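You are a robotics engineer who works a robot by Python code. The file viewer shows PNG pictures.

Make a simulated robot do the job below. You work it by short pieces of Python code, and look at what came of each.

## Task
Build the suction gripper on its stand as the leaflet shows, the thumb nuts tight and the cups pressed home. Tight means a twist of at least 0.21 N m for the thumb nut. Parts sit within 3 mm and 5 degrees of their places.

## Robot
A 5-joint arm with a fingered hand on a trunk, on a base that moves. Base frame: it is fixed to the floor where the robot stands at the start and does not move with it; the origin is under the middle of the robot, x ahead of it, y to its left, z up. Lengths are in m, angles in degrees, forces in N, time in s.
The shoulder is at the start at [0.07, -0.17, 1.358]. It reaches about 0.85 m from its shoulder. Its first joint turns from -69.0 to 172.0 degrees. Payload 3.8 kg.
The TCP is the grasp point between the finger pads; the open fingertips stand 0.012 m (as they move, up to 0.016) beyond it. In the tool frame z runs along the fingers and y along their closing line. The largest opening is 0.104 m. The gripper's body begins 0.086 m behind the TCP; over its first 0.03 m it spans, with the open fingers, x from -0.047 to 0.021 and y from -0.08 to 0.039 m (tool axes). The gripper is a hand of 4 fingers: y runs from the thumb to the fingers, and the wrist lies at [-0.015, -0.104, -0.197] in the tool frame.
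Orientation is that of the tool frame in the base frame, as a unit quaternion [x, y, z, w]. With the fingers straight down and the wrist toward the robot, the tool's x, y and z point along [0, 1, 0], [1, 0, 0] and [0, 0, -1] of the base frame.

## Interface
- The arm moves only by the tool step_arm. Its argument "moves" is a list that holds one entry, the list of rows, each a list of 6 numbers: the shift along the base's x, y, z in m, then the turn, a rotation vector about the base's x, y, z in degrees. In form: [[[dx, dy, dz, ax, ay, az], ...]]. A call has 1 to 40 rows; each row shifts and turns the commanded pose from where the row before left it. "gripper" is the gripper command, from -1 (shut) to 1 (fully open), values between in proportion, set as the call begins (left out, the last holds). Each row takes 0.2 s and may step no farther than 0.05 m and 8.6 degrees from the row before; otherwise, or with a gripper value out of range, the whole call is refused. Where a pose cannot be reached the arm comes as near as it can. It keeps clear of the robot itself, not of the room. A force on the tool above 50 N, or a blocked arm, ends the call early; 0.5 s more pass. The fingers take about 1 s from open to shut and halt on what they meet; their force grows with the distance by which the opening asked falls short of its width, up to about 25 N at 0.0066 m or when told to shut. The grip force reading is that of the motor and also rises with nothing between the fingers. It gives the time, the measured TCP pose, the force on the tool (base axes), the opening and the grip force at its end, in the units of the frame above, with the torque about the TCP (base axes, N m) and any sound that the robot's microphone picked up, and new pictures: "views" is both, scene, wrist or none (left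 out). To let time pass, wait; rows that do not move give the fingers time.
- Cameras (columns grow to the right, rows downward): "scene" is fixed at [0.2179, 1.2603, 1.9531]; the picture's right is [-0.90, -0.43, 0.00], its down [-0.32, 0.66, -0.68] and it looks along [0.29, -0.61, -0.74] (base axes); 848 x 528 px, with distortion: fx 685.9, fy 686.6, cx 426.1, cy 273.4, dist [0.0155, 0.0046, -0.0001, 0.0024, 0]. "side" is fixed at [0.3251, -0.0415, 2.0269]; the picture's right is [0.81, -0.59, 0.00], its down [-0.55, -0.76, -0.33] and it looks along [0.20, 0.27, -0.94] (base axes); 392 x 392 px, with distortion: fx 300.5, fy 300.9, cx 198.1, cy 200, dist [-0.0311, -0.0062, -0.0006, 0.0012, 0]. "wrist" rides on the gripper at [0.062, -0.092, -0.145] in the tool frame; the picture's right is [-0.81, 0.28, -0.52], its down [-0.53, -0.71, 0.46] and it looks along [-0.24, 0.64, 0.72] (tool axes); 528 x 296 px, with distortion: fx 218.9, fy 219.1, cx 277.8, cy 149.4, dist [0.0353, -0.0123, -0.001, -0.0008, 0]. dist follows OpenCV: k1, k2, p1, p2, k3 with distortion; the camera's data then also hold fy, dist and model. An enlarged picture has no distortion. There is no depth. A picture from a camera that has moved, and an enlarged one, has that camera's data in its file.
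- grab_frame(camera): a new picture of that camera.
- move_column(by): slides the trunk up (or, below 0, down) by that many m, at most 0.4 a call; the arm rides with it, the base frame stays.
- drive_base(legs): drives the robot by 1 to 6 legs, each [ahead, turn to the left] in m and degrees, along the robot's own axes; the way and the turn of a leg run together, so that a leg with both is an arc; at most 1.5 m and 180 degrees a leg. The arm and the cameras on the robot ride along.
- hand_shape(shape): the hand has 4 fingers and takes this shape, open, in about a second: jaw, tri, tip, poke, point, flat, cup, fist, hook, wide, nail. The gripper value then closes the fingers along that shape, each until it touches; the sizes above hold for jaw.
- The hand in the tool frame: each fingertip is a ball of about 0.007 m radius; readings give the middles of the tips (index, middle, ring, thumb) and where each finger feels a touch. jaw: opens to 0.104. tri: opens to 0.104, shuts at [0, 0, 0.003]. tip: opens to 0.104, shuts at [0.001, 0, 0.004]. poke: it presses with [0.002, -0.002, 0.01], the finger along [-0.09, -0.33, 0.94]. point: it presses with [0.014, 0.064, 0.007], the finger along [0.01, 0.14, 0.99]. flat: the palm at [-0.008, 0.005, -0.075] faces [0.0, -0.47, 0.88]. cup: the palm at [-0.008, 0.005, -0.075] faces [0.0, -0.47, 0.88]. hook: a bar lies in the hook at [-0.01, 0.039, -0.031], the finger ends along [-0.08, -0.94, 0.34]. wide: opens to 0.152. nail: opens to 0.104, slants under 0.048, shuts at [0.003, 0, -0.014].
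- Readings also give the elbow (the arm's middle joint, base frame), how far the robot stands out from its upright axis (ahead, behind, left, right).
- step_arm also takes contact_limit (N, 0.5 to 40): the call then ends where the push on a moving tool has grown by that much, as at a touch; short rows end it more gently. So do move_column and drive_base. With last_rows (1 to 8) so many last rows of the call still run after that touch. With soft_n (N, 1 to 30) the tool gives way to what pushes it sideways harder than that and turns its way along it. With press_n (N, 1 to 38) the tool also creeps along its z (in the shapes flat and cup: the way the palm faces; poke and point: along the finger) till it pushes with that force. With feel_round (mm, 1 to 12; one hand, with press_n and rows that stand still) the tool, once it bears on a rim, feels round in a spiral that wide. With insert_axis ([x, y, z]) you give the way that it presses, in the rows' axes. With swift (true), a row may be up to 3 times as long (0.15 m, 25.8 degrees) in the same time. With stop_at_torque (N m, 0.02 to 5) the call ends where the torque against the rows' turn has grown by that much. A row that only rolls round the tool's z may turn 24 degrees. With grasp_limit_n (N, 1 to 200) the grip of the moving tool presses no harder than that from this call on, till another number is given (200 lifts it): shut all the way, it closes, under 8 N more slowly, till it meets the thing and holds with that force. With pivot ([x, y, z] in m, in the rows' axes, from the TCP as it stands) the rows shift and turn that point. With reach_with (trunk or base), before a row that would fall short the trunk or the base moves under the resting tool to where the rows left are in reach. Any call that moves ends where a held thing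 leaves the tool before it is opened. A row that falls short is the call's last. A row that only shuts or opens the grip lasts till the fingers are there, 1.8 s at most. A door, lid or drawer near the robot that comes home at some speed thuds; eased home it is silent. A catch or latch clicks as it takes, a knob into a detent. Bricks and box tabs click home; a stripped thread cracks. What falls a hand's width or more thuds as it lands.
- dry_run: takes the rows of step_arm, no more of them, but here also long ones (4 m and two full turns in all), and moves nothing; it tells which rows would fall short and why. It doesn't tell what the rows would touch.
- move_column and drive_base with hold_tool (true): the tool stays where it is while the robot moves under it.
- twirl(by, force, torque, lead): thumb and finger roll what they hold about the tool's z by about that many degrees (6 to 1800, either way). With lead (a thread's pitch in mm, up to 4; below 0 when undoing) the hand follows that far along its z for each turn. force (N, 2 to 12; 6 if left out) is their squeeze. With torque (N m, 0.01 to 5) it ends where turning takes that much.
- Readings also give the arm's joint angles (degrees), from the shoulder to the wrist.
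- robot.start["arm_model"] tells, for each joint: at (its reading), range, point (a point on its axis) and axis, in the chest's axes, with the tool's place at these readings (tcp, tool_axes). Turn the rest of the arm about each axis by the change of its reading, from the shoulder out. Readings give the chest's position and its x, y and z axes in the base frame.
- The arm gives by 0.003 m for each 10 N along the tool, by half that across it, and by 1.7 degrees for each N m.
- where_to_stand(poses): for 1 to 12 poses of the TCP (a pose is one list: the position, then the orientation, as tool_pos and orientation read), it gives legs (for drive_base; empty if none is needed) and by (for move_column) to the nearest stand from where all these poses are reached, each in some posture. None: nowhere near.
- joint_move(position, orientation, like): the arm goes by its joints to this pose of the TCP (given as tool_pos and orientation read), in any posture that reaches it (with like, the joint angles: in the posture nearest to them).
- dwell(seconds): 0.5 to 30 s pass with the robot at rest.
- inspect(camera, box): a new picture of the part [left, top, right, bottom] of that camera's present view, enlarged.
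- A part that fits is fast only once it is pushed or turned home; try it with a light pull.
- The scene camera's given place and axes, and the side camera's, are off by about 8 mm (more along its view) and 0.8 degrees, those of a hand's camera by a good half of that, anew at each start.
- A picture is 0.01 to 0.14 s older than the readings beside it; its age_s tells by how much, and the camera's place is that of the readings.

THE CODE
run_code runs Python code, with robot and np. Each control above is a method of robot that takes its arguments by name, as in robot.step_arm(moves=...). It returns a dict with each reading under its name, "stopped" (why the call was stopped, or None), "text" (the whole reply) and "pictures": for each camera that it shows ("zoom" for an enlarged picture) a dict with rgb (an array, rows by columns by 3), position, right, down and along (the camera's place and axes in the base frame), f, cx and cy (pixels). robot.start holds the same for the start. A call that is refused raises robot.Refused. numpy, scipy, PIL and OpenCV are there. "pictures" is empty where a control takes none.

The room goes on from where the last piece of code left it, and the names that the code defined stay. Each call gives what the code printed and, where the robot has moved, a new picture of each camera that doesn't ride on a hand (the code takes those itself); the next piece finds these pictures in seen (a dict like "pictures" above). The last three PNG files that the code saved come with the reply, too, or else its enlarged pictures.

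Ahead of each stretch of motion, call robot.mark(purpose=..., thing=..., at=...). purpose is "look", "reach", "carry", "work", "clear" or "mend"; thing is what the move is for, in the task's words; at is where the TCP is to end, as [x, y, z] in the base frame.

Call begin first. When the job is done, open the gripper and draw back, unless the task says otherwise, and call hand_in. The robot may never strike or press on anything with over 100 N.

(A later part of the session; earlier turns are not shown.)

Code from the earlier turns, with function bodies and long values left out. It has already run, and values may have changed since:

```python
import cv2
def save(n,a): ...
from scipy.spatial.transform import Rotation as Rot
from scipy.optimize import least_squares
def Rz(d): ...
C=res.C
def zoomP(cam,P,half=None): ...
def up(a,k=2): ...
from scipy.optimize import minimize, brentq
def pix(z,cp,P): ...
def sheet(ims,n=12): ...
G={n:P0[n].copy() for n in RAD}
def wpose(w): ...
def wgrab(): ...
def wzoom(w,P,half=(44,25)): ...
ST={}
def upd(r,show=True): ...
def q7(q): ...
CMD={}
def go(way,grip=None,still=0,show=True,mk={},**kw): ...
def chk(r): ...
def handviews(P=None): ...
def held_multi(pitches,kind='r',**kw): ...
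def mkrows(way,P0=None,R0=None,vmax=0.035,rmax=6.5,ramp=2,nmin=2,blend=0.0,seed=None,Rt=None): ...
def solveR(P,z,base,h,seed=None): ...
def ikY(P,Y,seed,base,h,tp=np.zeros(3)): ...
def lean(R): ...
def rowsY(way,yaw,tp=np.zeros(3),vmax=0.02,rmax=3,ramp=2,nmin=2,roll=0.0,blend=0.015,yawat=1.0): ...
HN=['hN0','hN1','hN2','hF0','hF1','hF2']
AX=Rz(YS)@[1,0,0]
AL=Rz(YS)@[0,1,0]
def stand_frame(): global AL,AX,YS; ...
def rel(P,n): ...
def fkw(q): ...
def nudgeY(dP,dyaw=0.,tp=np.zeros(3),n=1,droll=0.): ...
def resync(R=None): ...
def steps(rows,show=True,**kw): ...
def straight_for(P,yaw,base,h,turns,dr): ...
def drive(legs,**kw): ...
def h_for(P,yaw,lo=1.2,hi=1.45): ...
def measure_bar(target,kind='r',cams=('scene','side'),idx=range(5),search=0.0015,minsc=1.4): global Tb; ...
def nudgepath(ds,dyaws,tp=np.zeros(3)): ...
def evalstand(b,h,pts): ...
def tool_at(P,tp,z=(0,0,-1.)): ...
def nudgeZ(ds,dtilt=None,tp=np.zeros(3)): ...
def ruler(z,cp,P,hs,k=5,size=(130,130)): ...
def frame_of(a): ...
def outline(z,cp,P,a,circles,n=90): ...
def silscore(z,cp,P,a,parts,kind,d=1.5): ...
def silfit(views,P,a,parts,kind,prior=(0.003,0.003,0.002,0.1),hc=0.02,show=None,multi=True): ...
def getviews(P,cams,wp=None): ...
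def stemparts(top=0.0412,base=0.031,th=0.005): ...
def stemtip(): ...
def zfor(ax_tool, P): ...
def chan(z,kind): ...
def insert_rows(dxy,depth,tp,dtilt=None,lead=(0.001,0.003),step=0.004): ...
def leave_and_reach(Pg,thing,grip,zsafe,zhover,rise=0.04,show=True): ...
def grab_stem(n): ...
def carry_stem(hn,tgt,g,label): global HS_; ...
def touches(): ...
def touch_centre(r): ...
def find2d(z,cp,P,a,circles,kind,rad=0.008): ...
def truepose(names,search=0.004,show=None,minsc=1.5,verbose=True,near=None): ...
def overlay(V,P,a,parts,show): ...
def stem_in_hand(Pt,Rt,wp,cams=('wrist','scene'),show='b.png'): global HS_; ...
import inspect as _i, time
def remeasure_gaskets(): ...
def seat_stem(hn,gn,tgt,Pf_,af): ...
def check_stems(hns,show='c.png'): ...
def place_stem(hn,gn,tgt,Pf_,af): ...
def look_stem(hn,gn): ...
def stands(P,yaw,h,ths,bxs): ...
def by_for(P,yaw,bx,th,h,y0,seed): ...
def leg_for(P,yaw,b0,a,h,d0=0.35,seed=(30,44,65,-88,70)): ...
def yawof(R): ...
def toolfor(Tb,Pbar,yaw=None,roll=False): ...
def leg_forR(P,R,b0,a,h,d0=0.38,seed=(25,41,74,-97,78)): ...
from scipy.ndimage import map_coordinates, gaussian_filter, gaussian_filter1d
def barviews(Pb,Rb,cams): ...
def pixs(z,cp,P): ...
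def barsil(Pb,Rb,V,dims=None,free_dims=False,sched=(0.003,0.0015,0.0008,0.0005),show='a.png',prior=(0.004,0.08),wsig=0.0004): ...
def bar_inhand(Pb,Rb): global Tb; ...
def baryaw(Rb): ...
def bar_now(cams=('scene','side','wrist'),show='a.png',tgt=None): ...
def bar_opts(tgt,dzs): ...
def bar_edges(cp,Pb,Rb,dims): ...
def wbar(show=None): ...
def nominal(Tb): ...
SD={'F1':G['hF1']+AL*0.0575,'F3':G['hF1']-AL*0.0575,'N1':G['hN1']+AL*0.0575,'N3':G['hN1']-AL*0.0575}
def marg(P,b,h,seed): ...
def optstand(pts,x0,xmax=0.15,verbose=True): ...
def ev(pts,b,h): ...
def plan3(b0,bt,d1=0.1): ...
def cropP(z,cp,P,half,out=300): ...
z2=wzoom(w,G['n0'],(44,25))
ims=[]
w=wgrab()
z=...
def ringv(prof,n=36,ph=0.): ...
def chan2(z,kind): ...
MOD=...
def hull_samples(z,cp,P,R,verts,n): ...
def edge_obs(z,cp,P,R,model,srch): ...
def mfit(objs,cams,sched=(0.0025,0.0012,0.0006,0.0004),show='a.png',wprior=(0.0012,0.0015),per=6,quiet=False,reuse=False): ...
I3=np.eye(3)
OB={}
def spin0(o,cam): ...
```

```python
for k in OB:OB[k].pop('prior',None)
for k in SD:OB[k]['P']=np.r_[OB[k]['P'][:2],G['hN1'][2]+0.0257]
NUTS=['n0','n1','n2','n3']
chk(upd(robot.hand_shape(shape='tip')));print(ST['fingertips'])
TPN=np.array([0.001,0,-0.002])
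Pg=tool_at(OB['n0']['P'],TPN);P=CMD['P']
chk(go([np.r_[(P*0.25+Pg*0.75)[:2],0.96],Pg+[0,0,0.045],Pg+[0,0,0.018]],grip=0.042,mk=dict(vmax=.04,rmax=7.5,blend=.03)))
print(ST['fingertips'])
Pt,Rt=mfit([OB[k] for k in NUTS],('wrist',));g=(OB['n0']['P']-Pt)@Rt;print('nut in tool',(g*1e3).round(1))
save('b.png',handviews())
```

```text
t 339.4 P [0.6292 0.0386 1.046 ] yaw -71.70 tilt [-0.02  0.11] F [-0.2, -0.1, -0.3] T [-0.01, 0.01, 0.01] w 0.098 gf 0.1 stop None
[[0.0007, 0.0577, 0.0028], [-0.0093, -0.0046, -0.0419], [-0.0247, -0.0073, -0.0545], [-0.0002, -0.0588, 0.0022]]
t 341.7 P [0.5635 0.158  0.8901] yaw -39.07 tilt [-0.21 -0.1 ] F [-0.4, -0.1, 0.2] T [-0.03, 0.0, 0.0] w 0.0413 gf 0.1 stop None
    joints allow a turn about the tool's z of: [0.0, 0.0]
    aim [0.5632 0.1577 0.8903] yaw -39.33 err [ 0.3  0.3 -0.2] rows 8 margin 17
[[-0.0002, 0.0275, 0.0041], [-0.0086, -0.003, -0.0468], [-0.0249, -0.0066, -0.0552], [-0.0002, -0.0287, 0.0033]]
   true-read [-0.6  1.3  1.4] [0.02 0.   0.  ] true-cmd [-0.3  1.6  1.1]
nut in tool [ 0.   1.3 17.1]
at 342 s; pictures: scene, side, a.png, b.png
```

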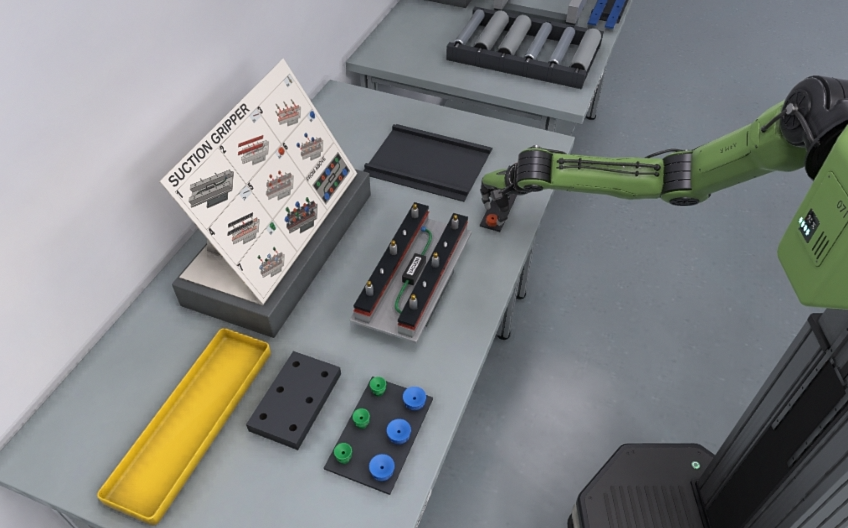

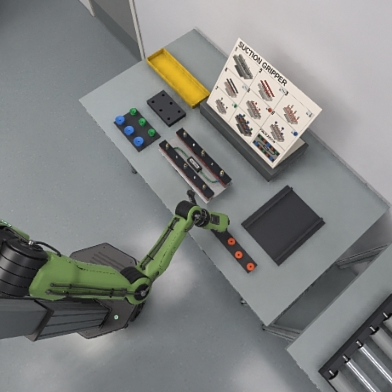

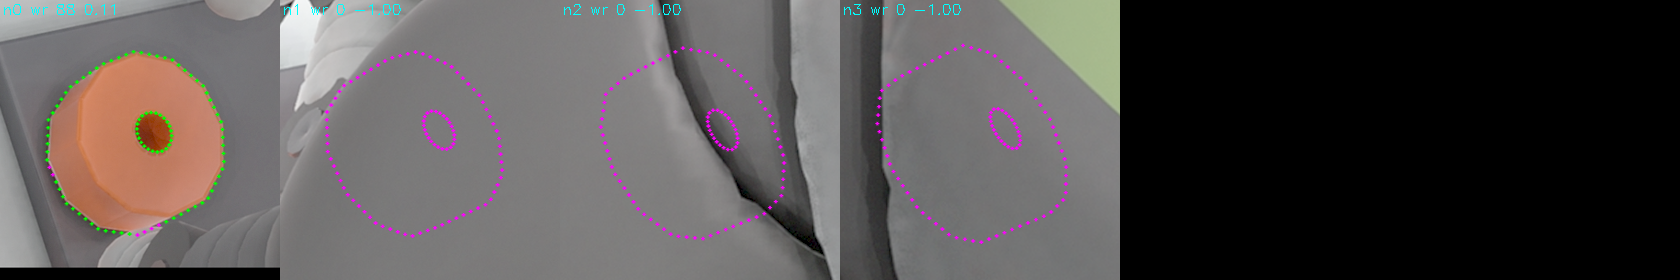

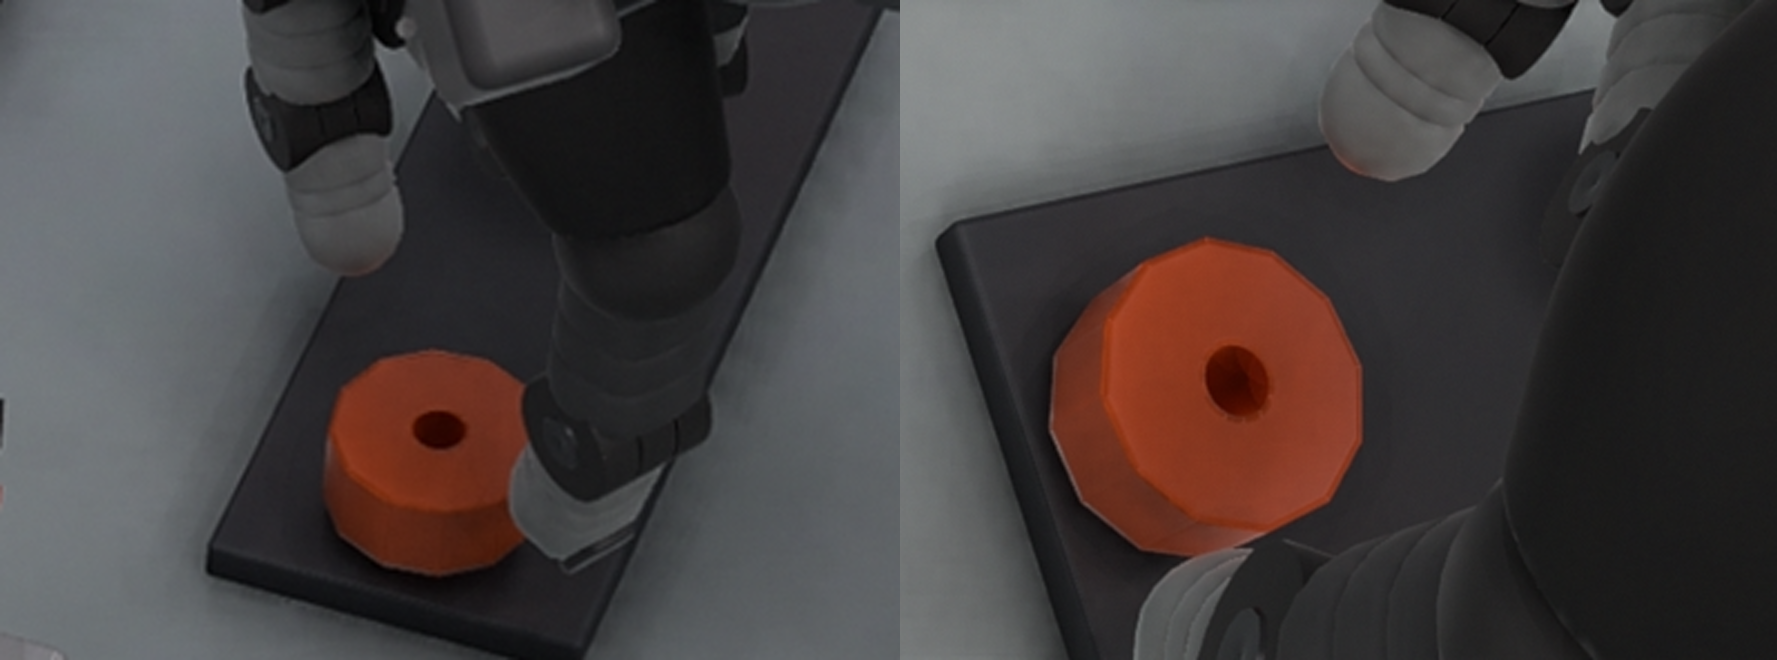

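```python
TPN=np.array([0.0,-0.0005,-0.0022])
d=Rt@(g-TPN)
chk(steps(nudgeZ([d*[.6,.6,.35],d*[1,1,.75],d])))
Pt,Rt=mfit([OB['n0']],('wrist',),show=None);g=(OB['n0']['P']-Pt)@Rt;print('nut in tool',(g*1e3).round(1))
assert np.linalg.norm(g-TPN)<0.003
chk(steps([[0]*6],gripper=-1,grasp_limit_n=8));print(ST['fingertips'])
NUT=dict(name='nut',model='nut',P=OB['n0']['P'].copy(),R=OB['n0']['R'].copy(),prior=(0.002,0.05,0.15))
Pt,Rt=mfit([NUT],('wrist','scene'))
def nut_inhand(Pt,Rt):
    global HN_
    HN_=((NUT['P']-Pt)@Rt,Rt.T@NUT['R']);print('   nut top in tool',(HN_[0]*1e3).round(1),'tilt in tool',np.degrees(HN_[1][:2,2]).round(1),'tilt in world',np.degrees(NUT['R'][:2,2]).round(1))
nut_inhand(Pt,Rt)
```

```text
t 343.3 P [0.5618 0.1565 0.872 ] yaw -36.61 tilt [0.2 0.1] F [-0.2, 0.3, -0.5] T [-0.03, -0.03, -0.01] w 0.0413 gf 0.1 stop None
    joints allow a turn about the tool's z of: [0.0, 0.0]
   true-read [-0.6  2.5  1. ] [-0.  0.  0.] true-cmd [-3.3  2.4  2. ]
nut in tool [ 1.2  2.4 -1.3]
Traceback (most recent call last):
  File "code145", line 5, in <module>
    assert np.linalg.norm(g-TPN)<0.003
           ^^^^^^^^^^^^^^^^^^^^^^^^^^^
AssertionError
at 343 s; pictures: scene, side, 2196_zoom.png
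```

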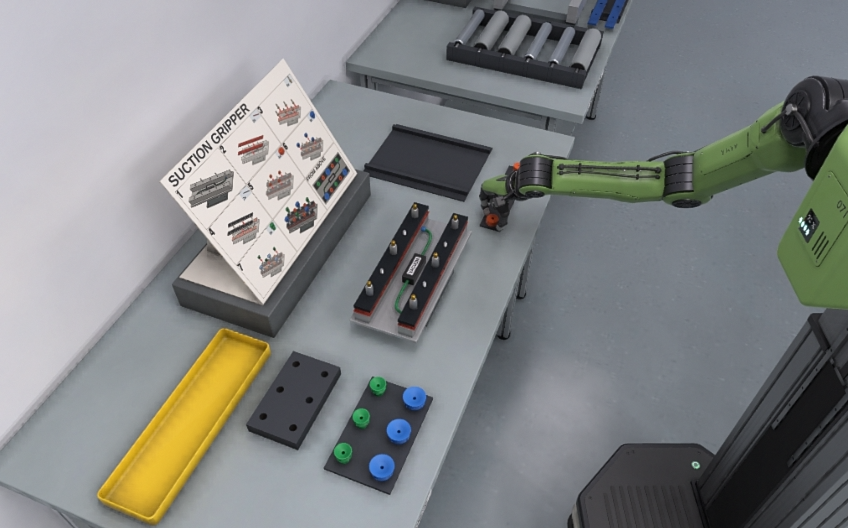

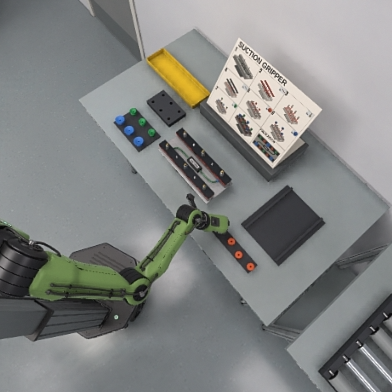

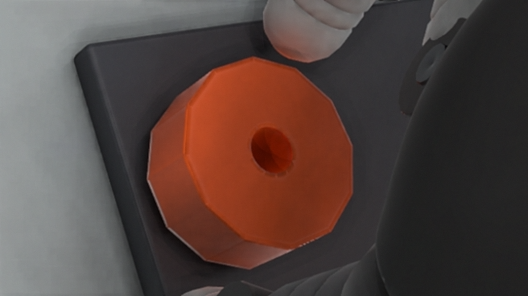

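```python
chk(steps(nudgeZ([Rt@((g-TPN)*[0.8,0.8,0.5])])))
Pt,Rt=mfit([OB['n0']],('wrist',),show=None);g=(OB['n0']['P']-Pt)@Rt;print('nut in tool',(g*1e3).round(1))
assert np.linalg.norm(g-TPN)<0.0032
chk(steps([[0]*6],gripper=-1,grasp_limit_n=8));print(ST['fingertips'])
NUT=dict(name='nut',model='nut',P=OB['n0']['P'].copy(),R=OB['n0']['R'].copy(),prior=(0.002,0.05,0.15))
Pt,Rt=mfit([NUT],('wrist','scene'))
def nut_inhand(Pt,Rt):
    global HN_
    HN_=((NUT['P']-Pt)@Rt,Rt.T@NUT['R']);print('   nut top in tool',(HN_[0]*1e3).round(1),'tilt in tool',np.degrees(HN_[1][:2,2]).round(1),'tilt in world',np.degrees(NUT['R'][:2,2]).round(1))
nut_inhand(Pt,Rt)
```

```text
t 343.8 P [0.5658 0.1569 0.8728] yaw -36.61 tilt [0.2 0.1] F [-0.1, -0.3, 0.0] T [-0.02, 0.0, 0.01] w 0.0413 gf 0.0 stop None
    joints allow a turn about the tool's z of: [0.0, 0.0]
   true-read [-0.5  3.1 -0.3] [-0.    0.01  0.  ] true-cmd [-1.6  4.   1.9]
nut in tool [-2.1 -0.3 -1.9]
t 345.5 P [0.5657 0.157  0.8728] yaw -36.61 tilt [0.2 0.1] F [0.3, -0.3, 0.7] T [0.0, -0.02, 0.02] w 0.0215 gf 8.2 stop None
    mean force: [-0.31, 0.21, 0.21] | touch: [[0.0002, 0.0122, 0.0036], -, -, [0.0012, -0.0133, 0.0031]] | joints allow a turn about the tool's z of: [0.0, 0.0]
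[[0.0011, 0.0173, 0.0037], [-0.0087, -0.003, -0.0516], [-0.0249, -0.0069, -0.0599], [-0.0003, -0.0185, 0.0028]]
   true-read [ 1.2  0.9 -0.3] [ 0. -0. -0.] true-cmd [-0.   1.9  1.9]
   nut top in tool [-0.5 -0.4 -1.8] tilt in tool [2.1 3.6] tilt in world [ 3.9 -0.5]
at 346 s; pictures: scene, side, a.png
```

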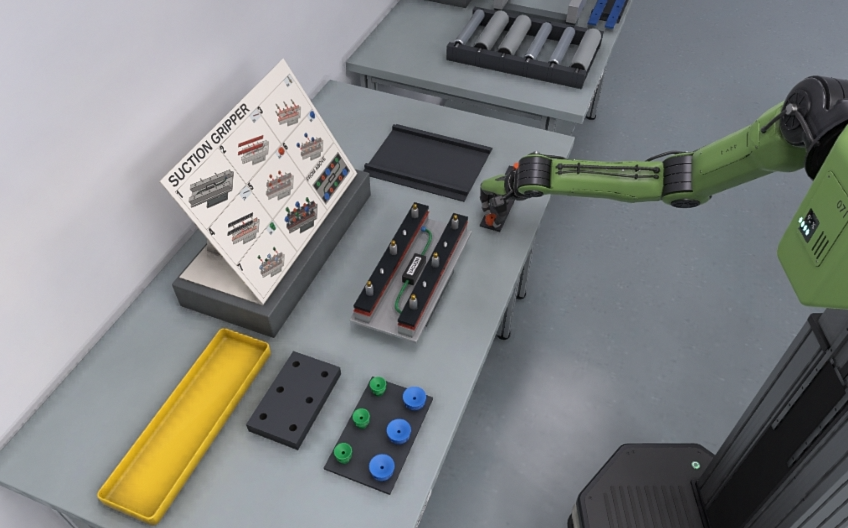

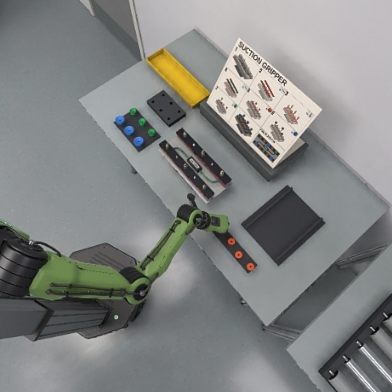

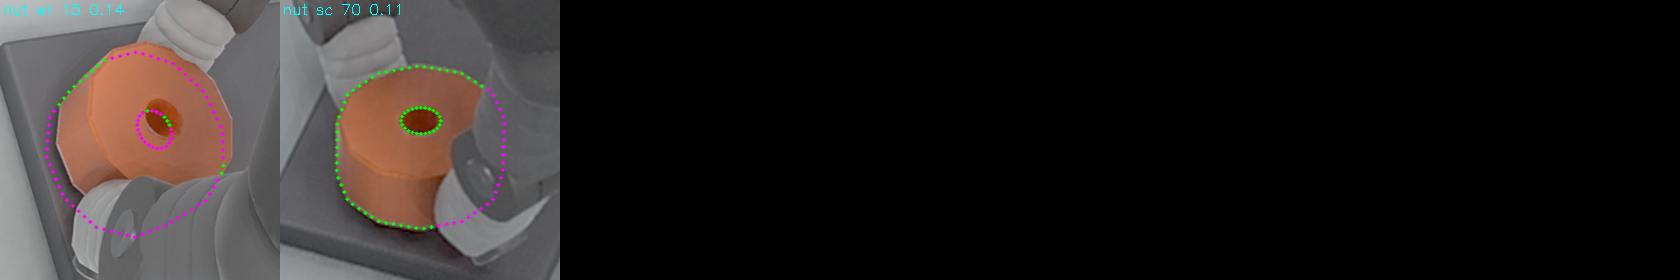

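```python
src=_i.getsource(mfit).replace("sched=(0.0025,0.0012,0.0006,0.0004)","sched=(0.005,0.003,0.0015,0.0008,0.0005)").replace("x=np.zeros(6+6*len(free));","x=np.zeros(6+6*len(free));x[:3]=WB;").replace("out=[x[:3]/wprior[0]","out=[(x[:3]-WB)/wprior[0]")
MFIT_SRC=src;exec(src);WB=np.array([-0.0005,0.002,0.0])
NUT=dict(name='nut',model='nut',P=OB['n0']['P'].copy(),R=OB['n0']['R'].copy(),prior=(0.002,0.05,0.15))
Pt,Rt=mfit([NUT],('wrist','scene'));nut_inhand(Pt,Rt);print((NUT['P']-OB['n0']['P'])*1e3)
```

```text
true-read [-0.5  3.2 -0.5] [ 0.01  0.   -0.  ] true-cmd [-1.7  4.2  1.7]
   nut top in tool [-1.7  2.9 -1.4] tilt in tool [2.1 2.9] tilt in world [ 3.4 -0.1]
[ 2.6803 -1.3441 -0.6818]
at 346 s; pictures: a.png
```

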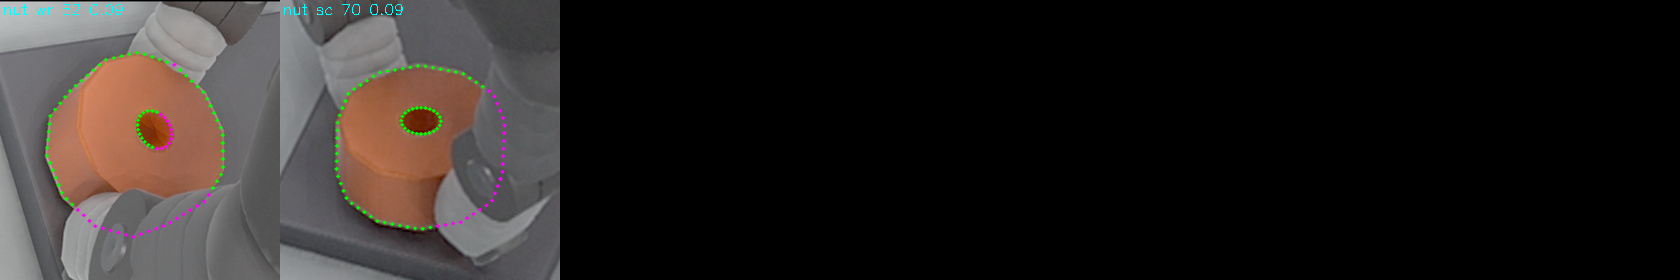

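```python
NH=0.018
def hub():return HN_[0]-HN_[1][:,2]*NH
def carry_nut(sk,label,gap=0.005,upright=0.7):
    Ph=OB[sk]['P']+[0,0,gap];a=HN_[1][:,2]*upright+np.array([0,0,-1.])*(1-upright);a/=np.linalg.norm(a)
    zt=zfor(a,Ph+[0,0,.016]);Pg=tool_at(Ph,hub(),zt)-WB
    robot.mark(purpose='carry',thing=label,at=(Pg-[0,0,gap]).tolist())
    P=CMD['P'];d=(Pg-P)*[1,1,0];L=np.linalg.norm(d);d/=L
    chk(go([P+[0,0,0.05],np.r_[(P+d*max(0.04,L-0.2))[:2],1.02],np.r_[Pg[:2],1.02],Pg],mk=dict(vmax=.04,rmax=7.5,blend=.03,Rt=zt)))
def look_nut(sk,cams=('wrist','scene','side'),show='a.png',prior=(0.003,0.06,0.15)):
    NUT.update(P=ST['P']+WB+ST['R']@HN_[0],R=ST['R']@HN_[1],prior=prior)
    refs=[OB[k] for k in HN if np.linalg.norm(OB[k]['P']-NUT['P'])<0.2]
    Pt,Rt=mfit([NUT]+refs,cams,show=show);nut_inhand(Pt,Rt)
    e=NUT['P']-NUT['R'][:,2]*NH-OB[sk]['P'];print('   hub from stud top (AX,AL,z)',(np.array([e@AX,e@AL,e[2]])*1e3).round(2),'top',(np.array([(t:=NUT['P']-OB[sk]['P'])@AX,t@AL,t[2]])*1e3).round(2))
    return e
sk='F3';carry_nut(sk,'first thumb nut onto the far bar right stud')
e=look_nut(sk);save('b.png',handviews())
```

```text
t 348.8 P [0.6849 0.3577 0.9808] yaw -3.84 tilt [2.23 1.3 ] F [0.5, 0.9, 0.0] T [-0.01, 0.0, 0.02] w 0.0214 gf 7.6 stop None
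    touch: [[-0.0005, 0.0135, 0.0045], -, -, [0.0002, -0.0127, 0.0032]] | joints allow a turn about the tool's z of: [0.0, 0.0]
    aim [0.6843 0.3586 0.98  ] yaw -3.72 err [ 0.6 -0.9  0.8] rows 12 margin 18
   true-read [-0.6  0.6  0.5] [ 0.    0.   -0.03] true-cmd [-0.  -0.3  1.2]
   nut top in tool [ 1.5  0.2 -2.7] tilt in tool [3.6 4.1] tilt in world [2.1 2. ]
   hub from stud top (AX,AL,z) [-2.36  0.68  7.61] top [-1.66  1.27 25.59]
at 349 s; pictures: scene, side, a.png, b.png
```

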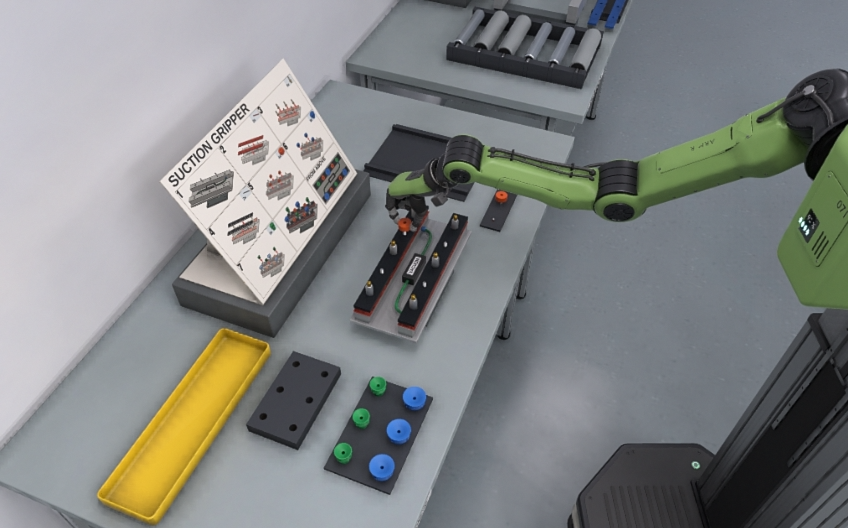

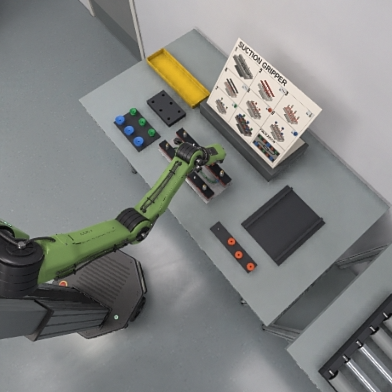

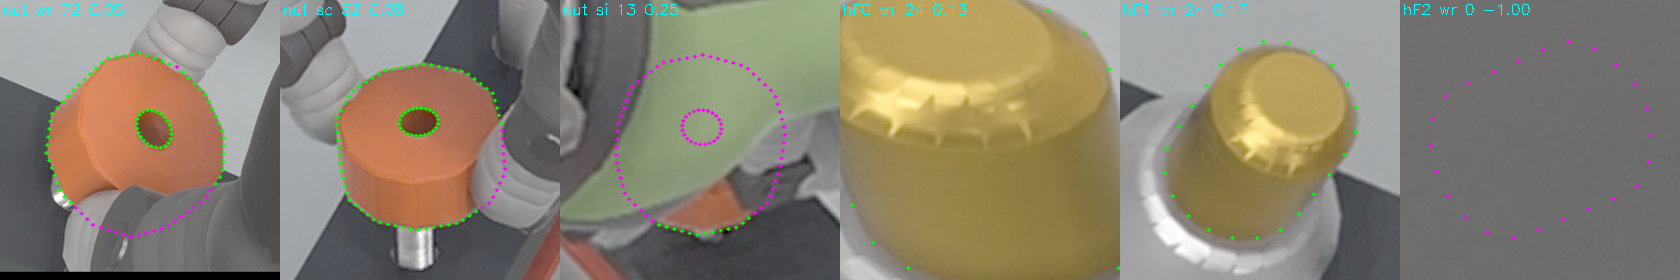

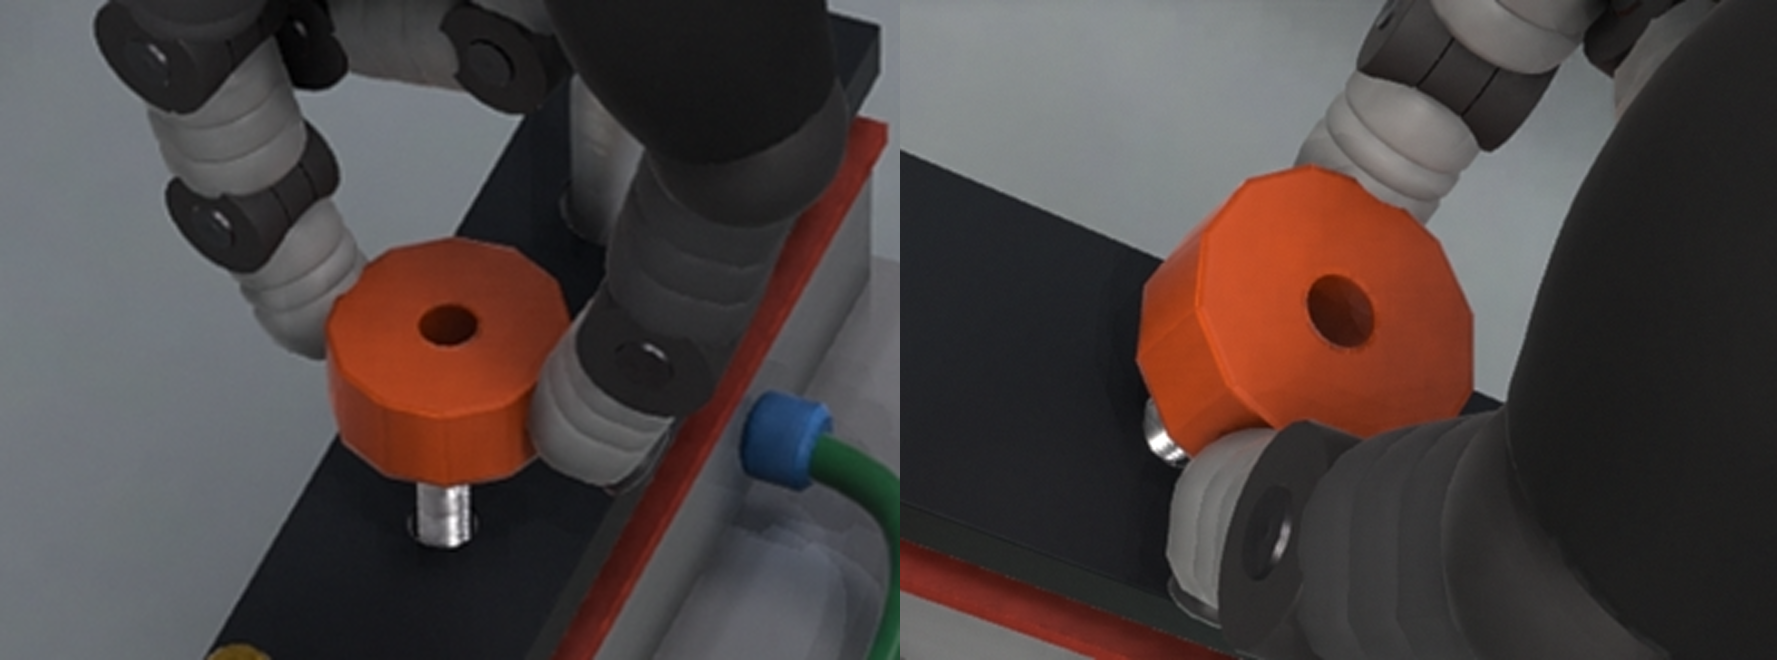

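```python
for k in('n1','n2','n3'):
    o=dict(OB[k],prior=((0.002,0.002,0.0003),0.1,0.1));mfit([o],('scene','side'),show=None);print(k,np.degrees(o['R'][:2,2]).round(1),end=' ')
    o=dict(OB[k],prior=((0.002,0.002,0.0003),0.1,0.1));mfit([o],('scene',),show=None);print(np.degrees(o['R'][:2,2]).round(1))
for i in range(2):e=look_nut(sk,show=None)
for cams in(('wrist',),('scene',)):
    o=dict(NUT,prior=(0.0005,0.1,0.1));mfit([o]+[OB['hF0'],OB['hF1']],cams,show=None,quiet=True);print(cams,np.degrees(o['R'][:2,2]).round(1))
z=zoomP('scene',G['n0']);save('a.png',np.hstack([cropP(z,C['scene'],G['n0']-[0,0.02,0.015],0.05,600)[0],cropP(zoomP('side',G['n0']),C['side'],G['n0']-[0,0.02,0.015],0.05,600)[0]]))
```

```text
n1 [ 1.4 -1.8] [ 1.4 -2. ]
n2 [2.4 0.2] [-0.  0.]
n3 [ 2.5 -1.3] [ 0.  -0.1]
   true-read [-0.5  0.7  0.4] [-0.    0.   -0.02] true-cmd [ 0.  -0.2  1.2]
   nut top in tool [ 1.6  0.  -3. ] tilt in tool [3.5 4.2] tilt in world [2.2 2. ]
   hub from stud top (AX,AL,z) [-2.52  0.9   7.85] top [-1.78  1.46 25.83]
   true-read [-0.5  0.7  0.4] [-0.    0.   -0.02] true-cmd [ 0.  -0.2  1.2]
   nut top in tool [ 1.6 -0.  -3.1] tilt in tool [3.6 4.2] tilt in world [2.2 2. ]
   hub from stud top (AX,AL,z) [-2.55  0.93  7.91] top [-1.81  1.5  25.88]
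('wrist',) [1.7 2. ]
('scene',) [2.5 1.9]
at 349 s; pictures: a.png
```

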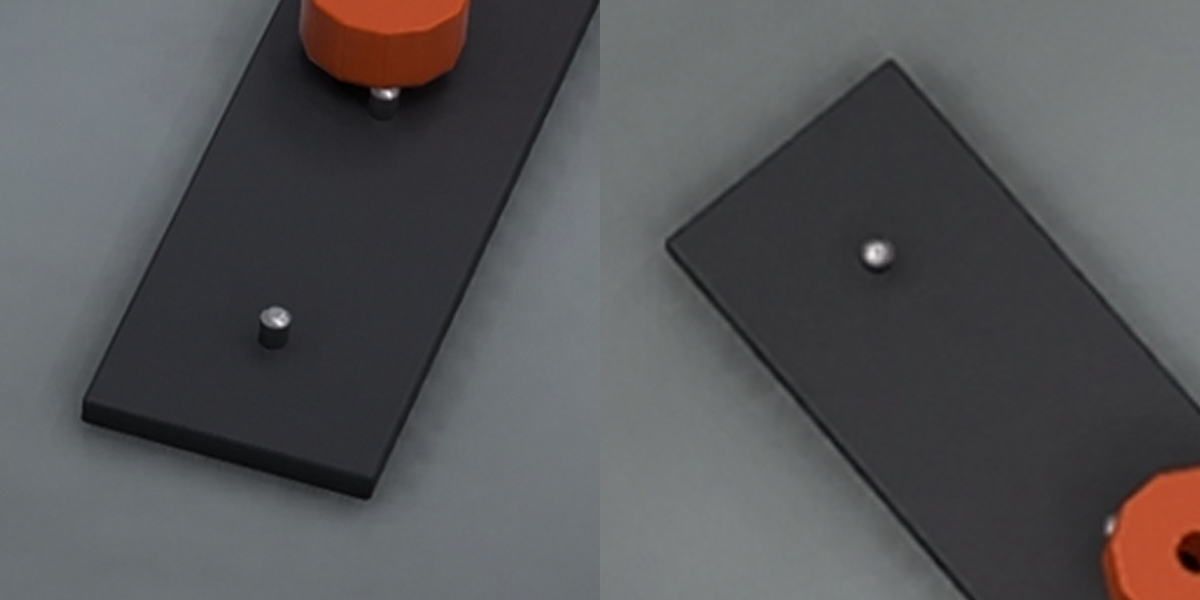

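```python
e=look_nut(sk,show=None)
dt=np.cross(NUT['R'][:,2],[0,0,1.])*0.55;d=-e+[0,0,0.003]
chk(steps(nudgeZ([d*0.6,d],dt,hub())))
e=look_nut(sk)
```

```text
true-read [-0.5  0.7  0.5] [-0.    0.   -0.02] true-cmd [ 0.  -0.2  1.2]
   nut top in tool [ 1.6  0.  -3. ] tilt in tool [3.5 4.2] tilt in world [2.2 1.9]
   hub from stud top (AX,AL,z) [-2.51  0.89  7.84] top [-1.77  1.44 25.82]
t 349.7 P [0.6879 0.356  0.9768] yaw -4.78 tilt [3.58 2.37] F [-0.3, -0.3, -0.2] T [0.01, -0.03, 0.01] w 0.0214 gf 8.0 stop None
    touch: [[0.0007, 0.0128, 0.0043], -, -, [0.0007, -0.0121, 0.0029]] | joints allow a turn about the tool's z of: [0.0, 0.0]
   true-read [-1.3  0.5  1. ] [ 0.02  0.   -0.03] true-cmd [ 0.  -1.1  2.6]
   nut top in tool [ 2.9 -0.3 -1.8] tilt in tool [3.8 4.4] tilt in world [1.1 1.1]
   hub from stud top (AX,AL,z) [-0.17  0.39  3.25] top [ 0.2   0.7  21.24]
at 350 s; pictures: scene, side, a.png
```

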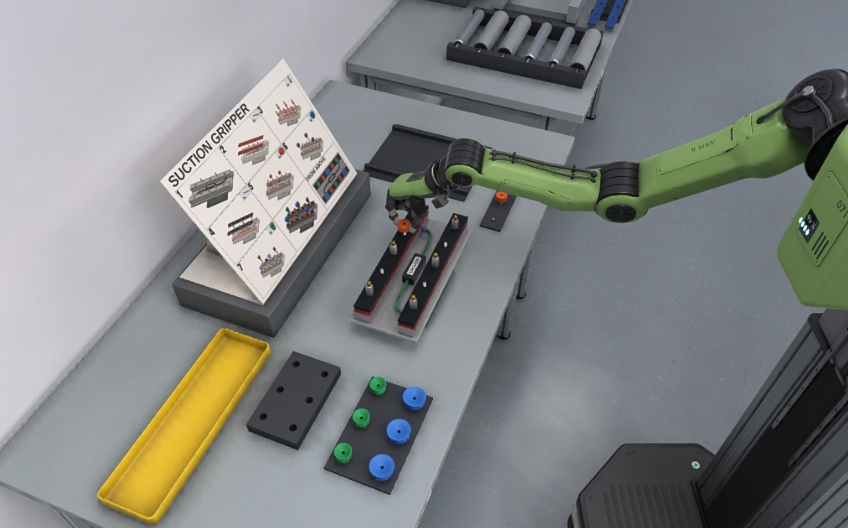

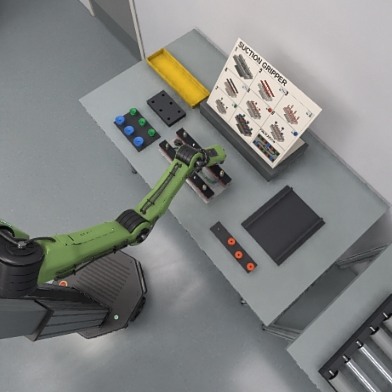

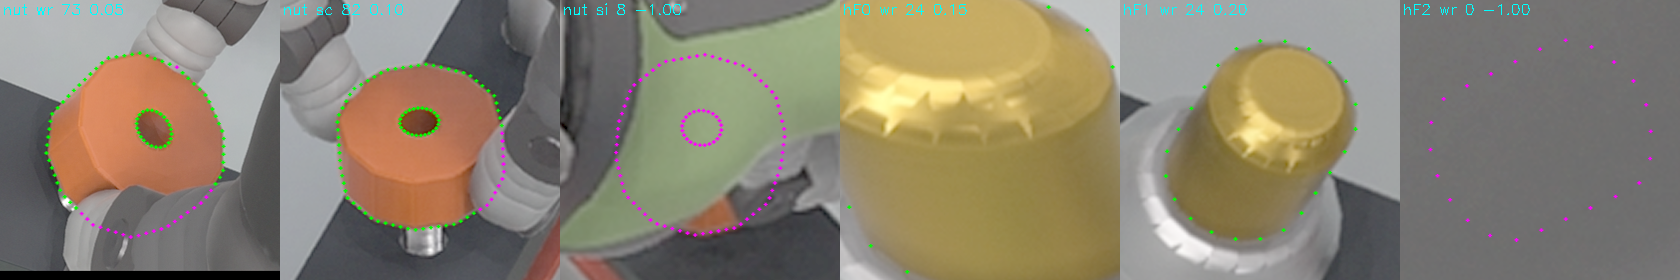

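```python
d=-e*[1,1,0]
r=steps(nudgeZ([d+[0,0,-z] for z in (0.0015,0.003,0.0045,0.006,0.0075,0.009)],None,hub()),contact_limit=3)
e=look_nut(sk)
```

```text
t 351.2 P [0.6871 0.3566 0.9669] yaw -4.63 tilt [3.58 2.53] F [-1.8, -1.8, 2.1] T [0.02, 0.02, 0.02] w 0.0209 gf 7.3 stop None
    touch: [[-0.0001, 0.0125, 0.0043], -, -, [0.001, -0.013, 0.003]] | joints allow a turn about the tool's z of: [0.0, 0.0]
   true-read [-0.4  1.4  0.6] [ 0.04  0.01 -0.03] true-cmd [-0.1  0.8  1.3]
   nut top in tool [ 1.2 -0.7 -3.6] tilt in tool [3.3 5.7] tilt in world [2.4 0.3]
   hub from stud top (AX,AL,z) [-1.09  0.55 -5.33] top [-0.32  0.6  12.65]
at 351 s; pictures: scene, side, a.png
```

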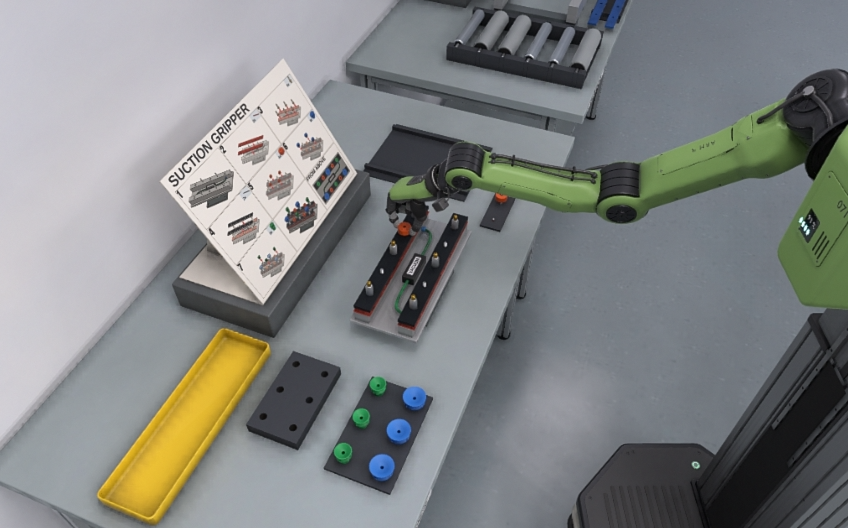

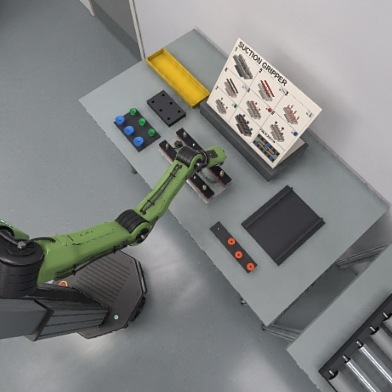

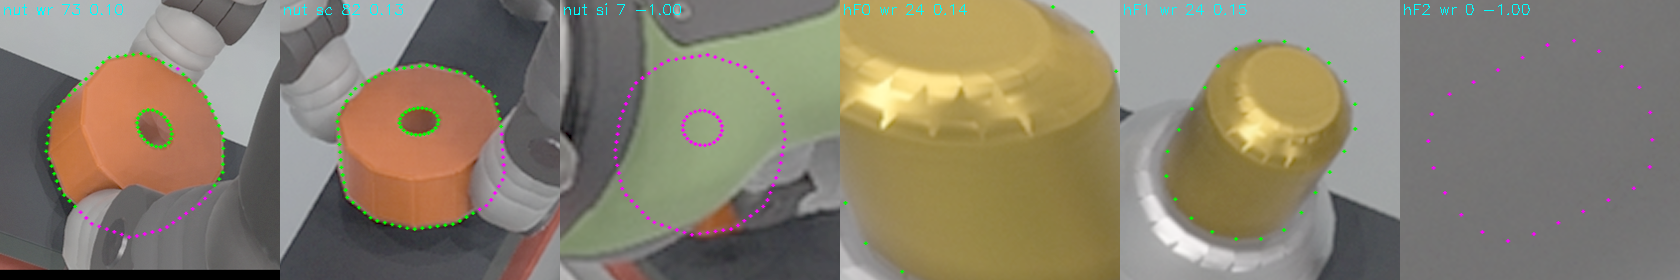

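```python
robot.mark(purpose='work',thing='first thumb nut: screw it down tight',at=(ST['P']-[0,0,0.003]).tolist())
r=upd(robot.twirl(by=360,force=6,lead=1.0,torque=0.2));print(r['text']);resync()
def look_on(sk,show='a.png'):
    NUT.update(P=np.r_[OB[sk]['P'][:2],NUT['P'][2]],R=I3.copy(),prior=((0.0006,0.0006,0.003),0.04,0.15));spin0(NUT,'scene')
    refs=[OB[k] for k in HN if np.linalg.norm(OB[k]['P']-NUT['P'])<0.2]
    Pt,Rt=mfit([NUT]+refs,('wrist','scene'),show=show);nut_inhand(Pt,Rt);t=NUT['P']-OB[sk]['P']
    print('   top from stud top',(np.array([t@AX,t@AL,t[2]])*1e3).round(2),'spin %.1f'%(np.degrees(np.arctan2(NUT['R'][1,0],NUT['R'][0,0]))%30));return Pt,Rt
Pt,Rt=look_on(sk);save('b.png',handviews())
```

```text
t 371.7 P [0.6865 0.3571 0.9658] yaw -4.62 tilt [3.42 2.54] F [0.4, 0.1, -0.8] T [0.02, 0.01, 0.0] w 0.0246 gf 0.1 stop None
    fingers rolled: 363.0 | strokes: 10
t: 371.7
tool_pos: [0.6865, 0.3571, 0.9658]
orientation: [0.734, 0.678, 0.037, 0.004]
ft_force: [0.4, 0.1, -0.8]
ft_torque: [0.02, 0.01, 0.0]
gripper_width: 0.0246
finger_force: 0.1
shape: tip
fingertips: [[0.0076, 0.0199, 0.0038], [-0.0086, -0.0033, -0.0509], [-0.0255, -0.0066, -0.0589], [-0.0075, -0.0219, 0.0029]]
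joint angles: [38.5, 17.4, 0.0, 60.6, 0.0, -62.0, 25.5]
elbow: [0.2949, 0.2629, 1.1304]
trunk travel left (down, up): [-0.821, 0.119]
robot x, y, heading: [-0.0869, 0.3732, 26.4]
stands out: [0.733, 0.272, 0.309, 0.415]
chest position: [-0.0867, 0.3736, 1.3691]
chest axes: [[0.8966, 0.4428, -0.0001], [-0.4428, 0.8966, 0.0002], [0.0001, -0.0001, 1.0]]
fingers rolled: 363.0
strokes: 10
   true-read [-0.3  1.1  0.1] [ 0.06  0.01 -0.07] true-cmd [-0.7  1.2  0.5]
   nut top in tool [ 1.  -0.1 -3.7] tilt in tool [2.5 3.7] tilt in world [ 0.4 -0.4]
   top from stud top [-0.25  0.44 11.14] spin 9.8
at 372 s; pictures: scene, side, a.png, b.png
```

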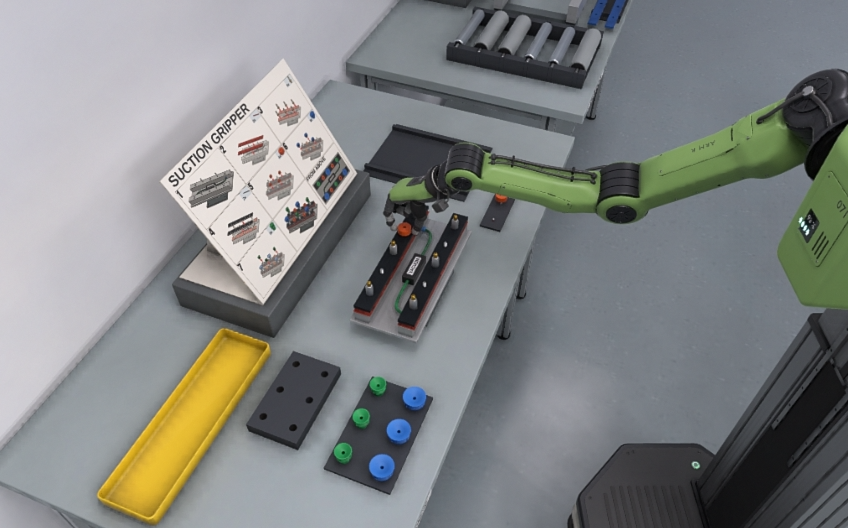

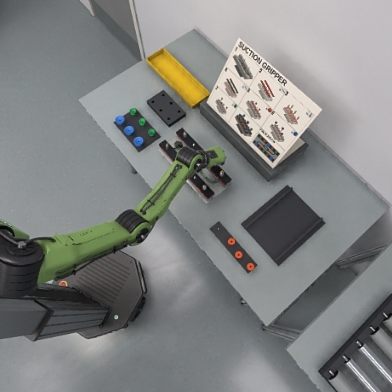

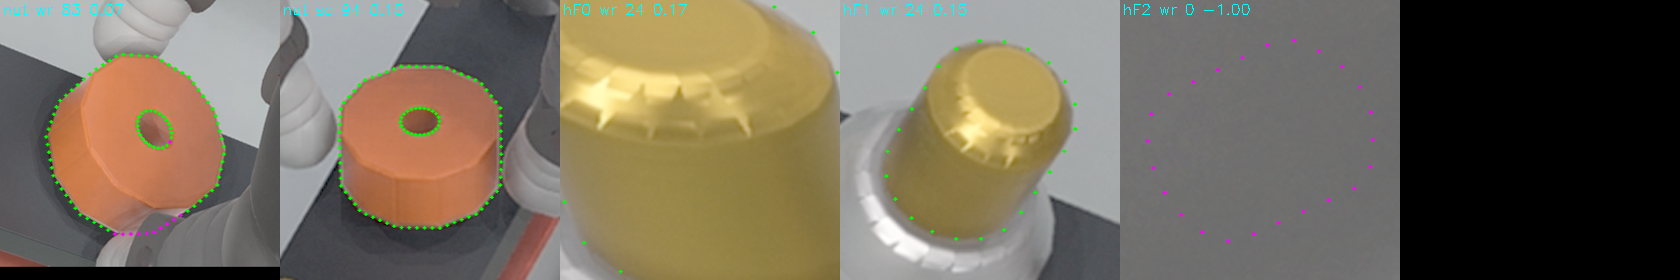

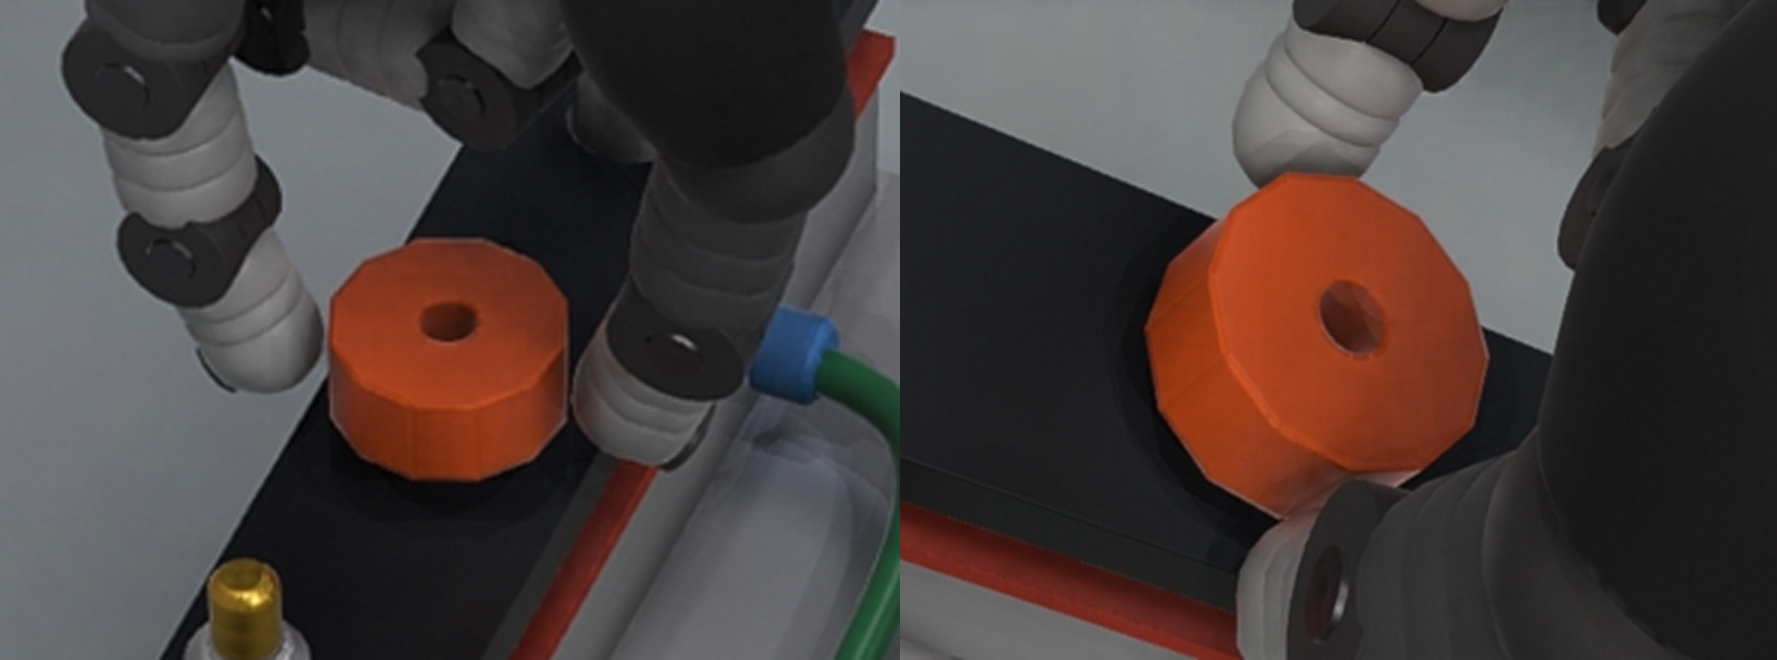

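```python
r=upd(robot.twirl(by=1080,force=8,lead=1.0,torque=0.28));print(r['text']);resync()
Pt,Rt=look_on(sk)
```

```text
t 416.4 P [0.6879 0.3583 0.9635] yaw -4.46 tilt [3.5  2.46] F [0.2, 0.2, -1.1] T [-0.01, 0.03, 0.04] w 0.0235 gf 8.6 stop the wrist has no room to roll
    mean force: [0.94, -0.18, 0.11] | touch: [[-0.0007, 0.0126, 0.0039], -, -, [0.001, -0.0144, 0.003]] | fingers rolled: 743.0 | strokes: 18 | stopped: the wrist has no room to roll
t: 416.4
tool_pos: [0.6879, 0.3583, 0.9635]
orientation: [0.733, 0.679, 0.037, 0.005]
ft_force: [0.2, 0.2, -1.1]
mean force: [0.94, -0.18, 0.11]
ft_torque: [-0.01, 0.03, 0.04]
gripper_width: 0.0235
finger_force: 8.6
shape: tip
fingertips: [[0.0002, 0.0181, 0.004], [-0.009, -0.0024, -0.0589], [-0.0262, -0.004, -0.0666], [-0.0021, -0.0201, 0.0024]]
touch: [[-0.0007, 0.0126, 0.0039], -, -, [0.001, -0.0144, 0.003]]
joint angles: [38.6, 17.3, 0.0, 60.2, 0.0, -61.6, 25.2]
elbow: [0.2956, 0.2635, 1.1335]
trunk travel left (down, up): [-0.821, 0.119]
robot x, y, heading: [-0.0869, 0.3732, 26.4]
stands out: [0.728, 0.272, 0.309, 0.415]
chest position: [-0.0862, 0.3741, 1.3685]
chest axes: [[0.8967, 0.4427, -0.0004], [-0.4427, 0.8967, 0.0004], [0.0005, -0.0002, 1.0]]
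fingers rolled: 743.0
strokes: 18
stopped: the wrist has no room to roll
   true-read [-0.7  0.2  0.8] [ 0.01  0.01 -0.02] true-cmd [0.3 1.6 0.6]
   nut top in tool [ 0.6 -1.1 -2.8] tilt in tool [3.1 4.7] tilt in world [1.5 0.3]
   top from stud top [-0.28  0.5   8.56] spin 18.4
at 416 s; pictures: scene, side, a.png
```

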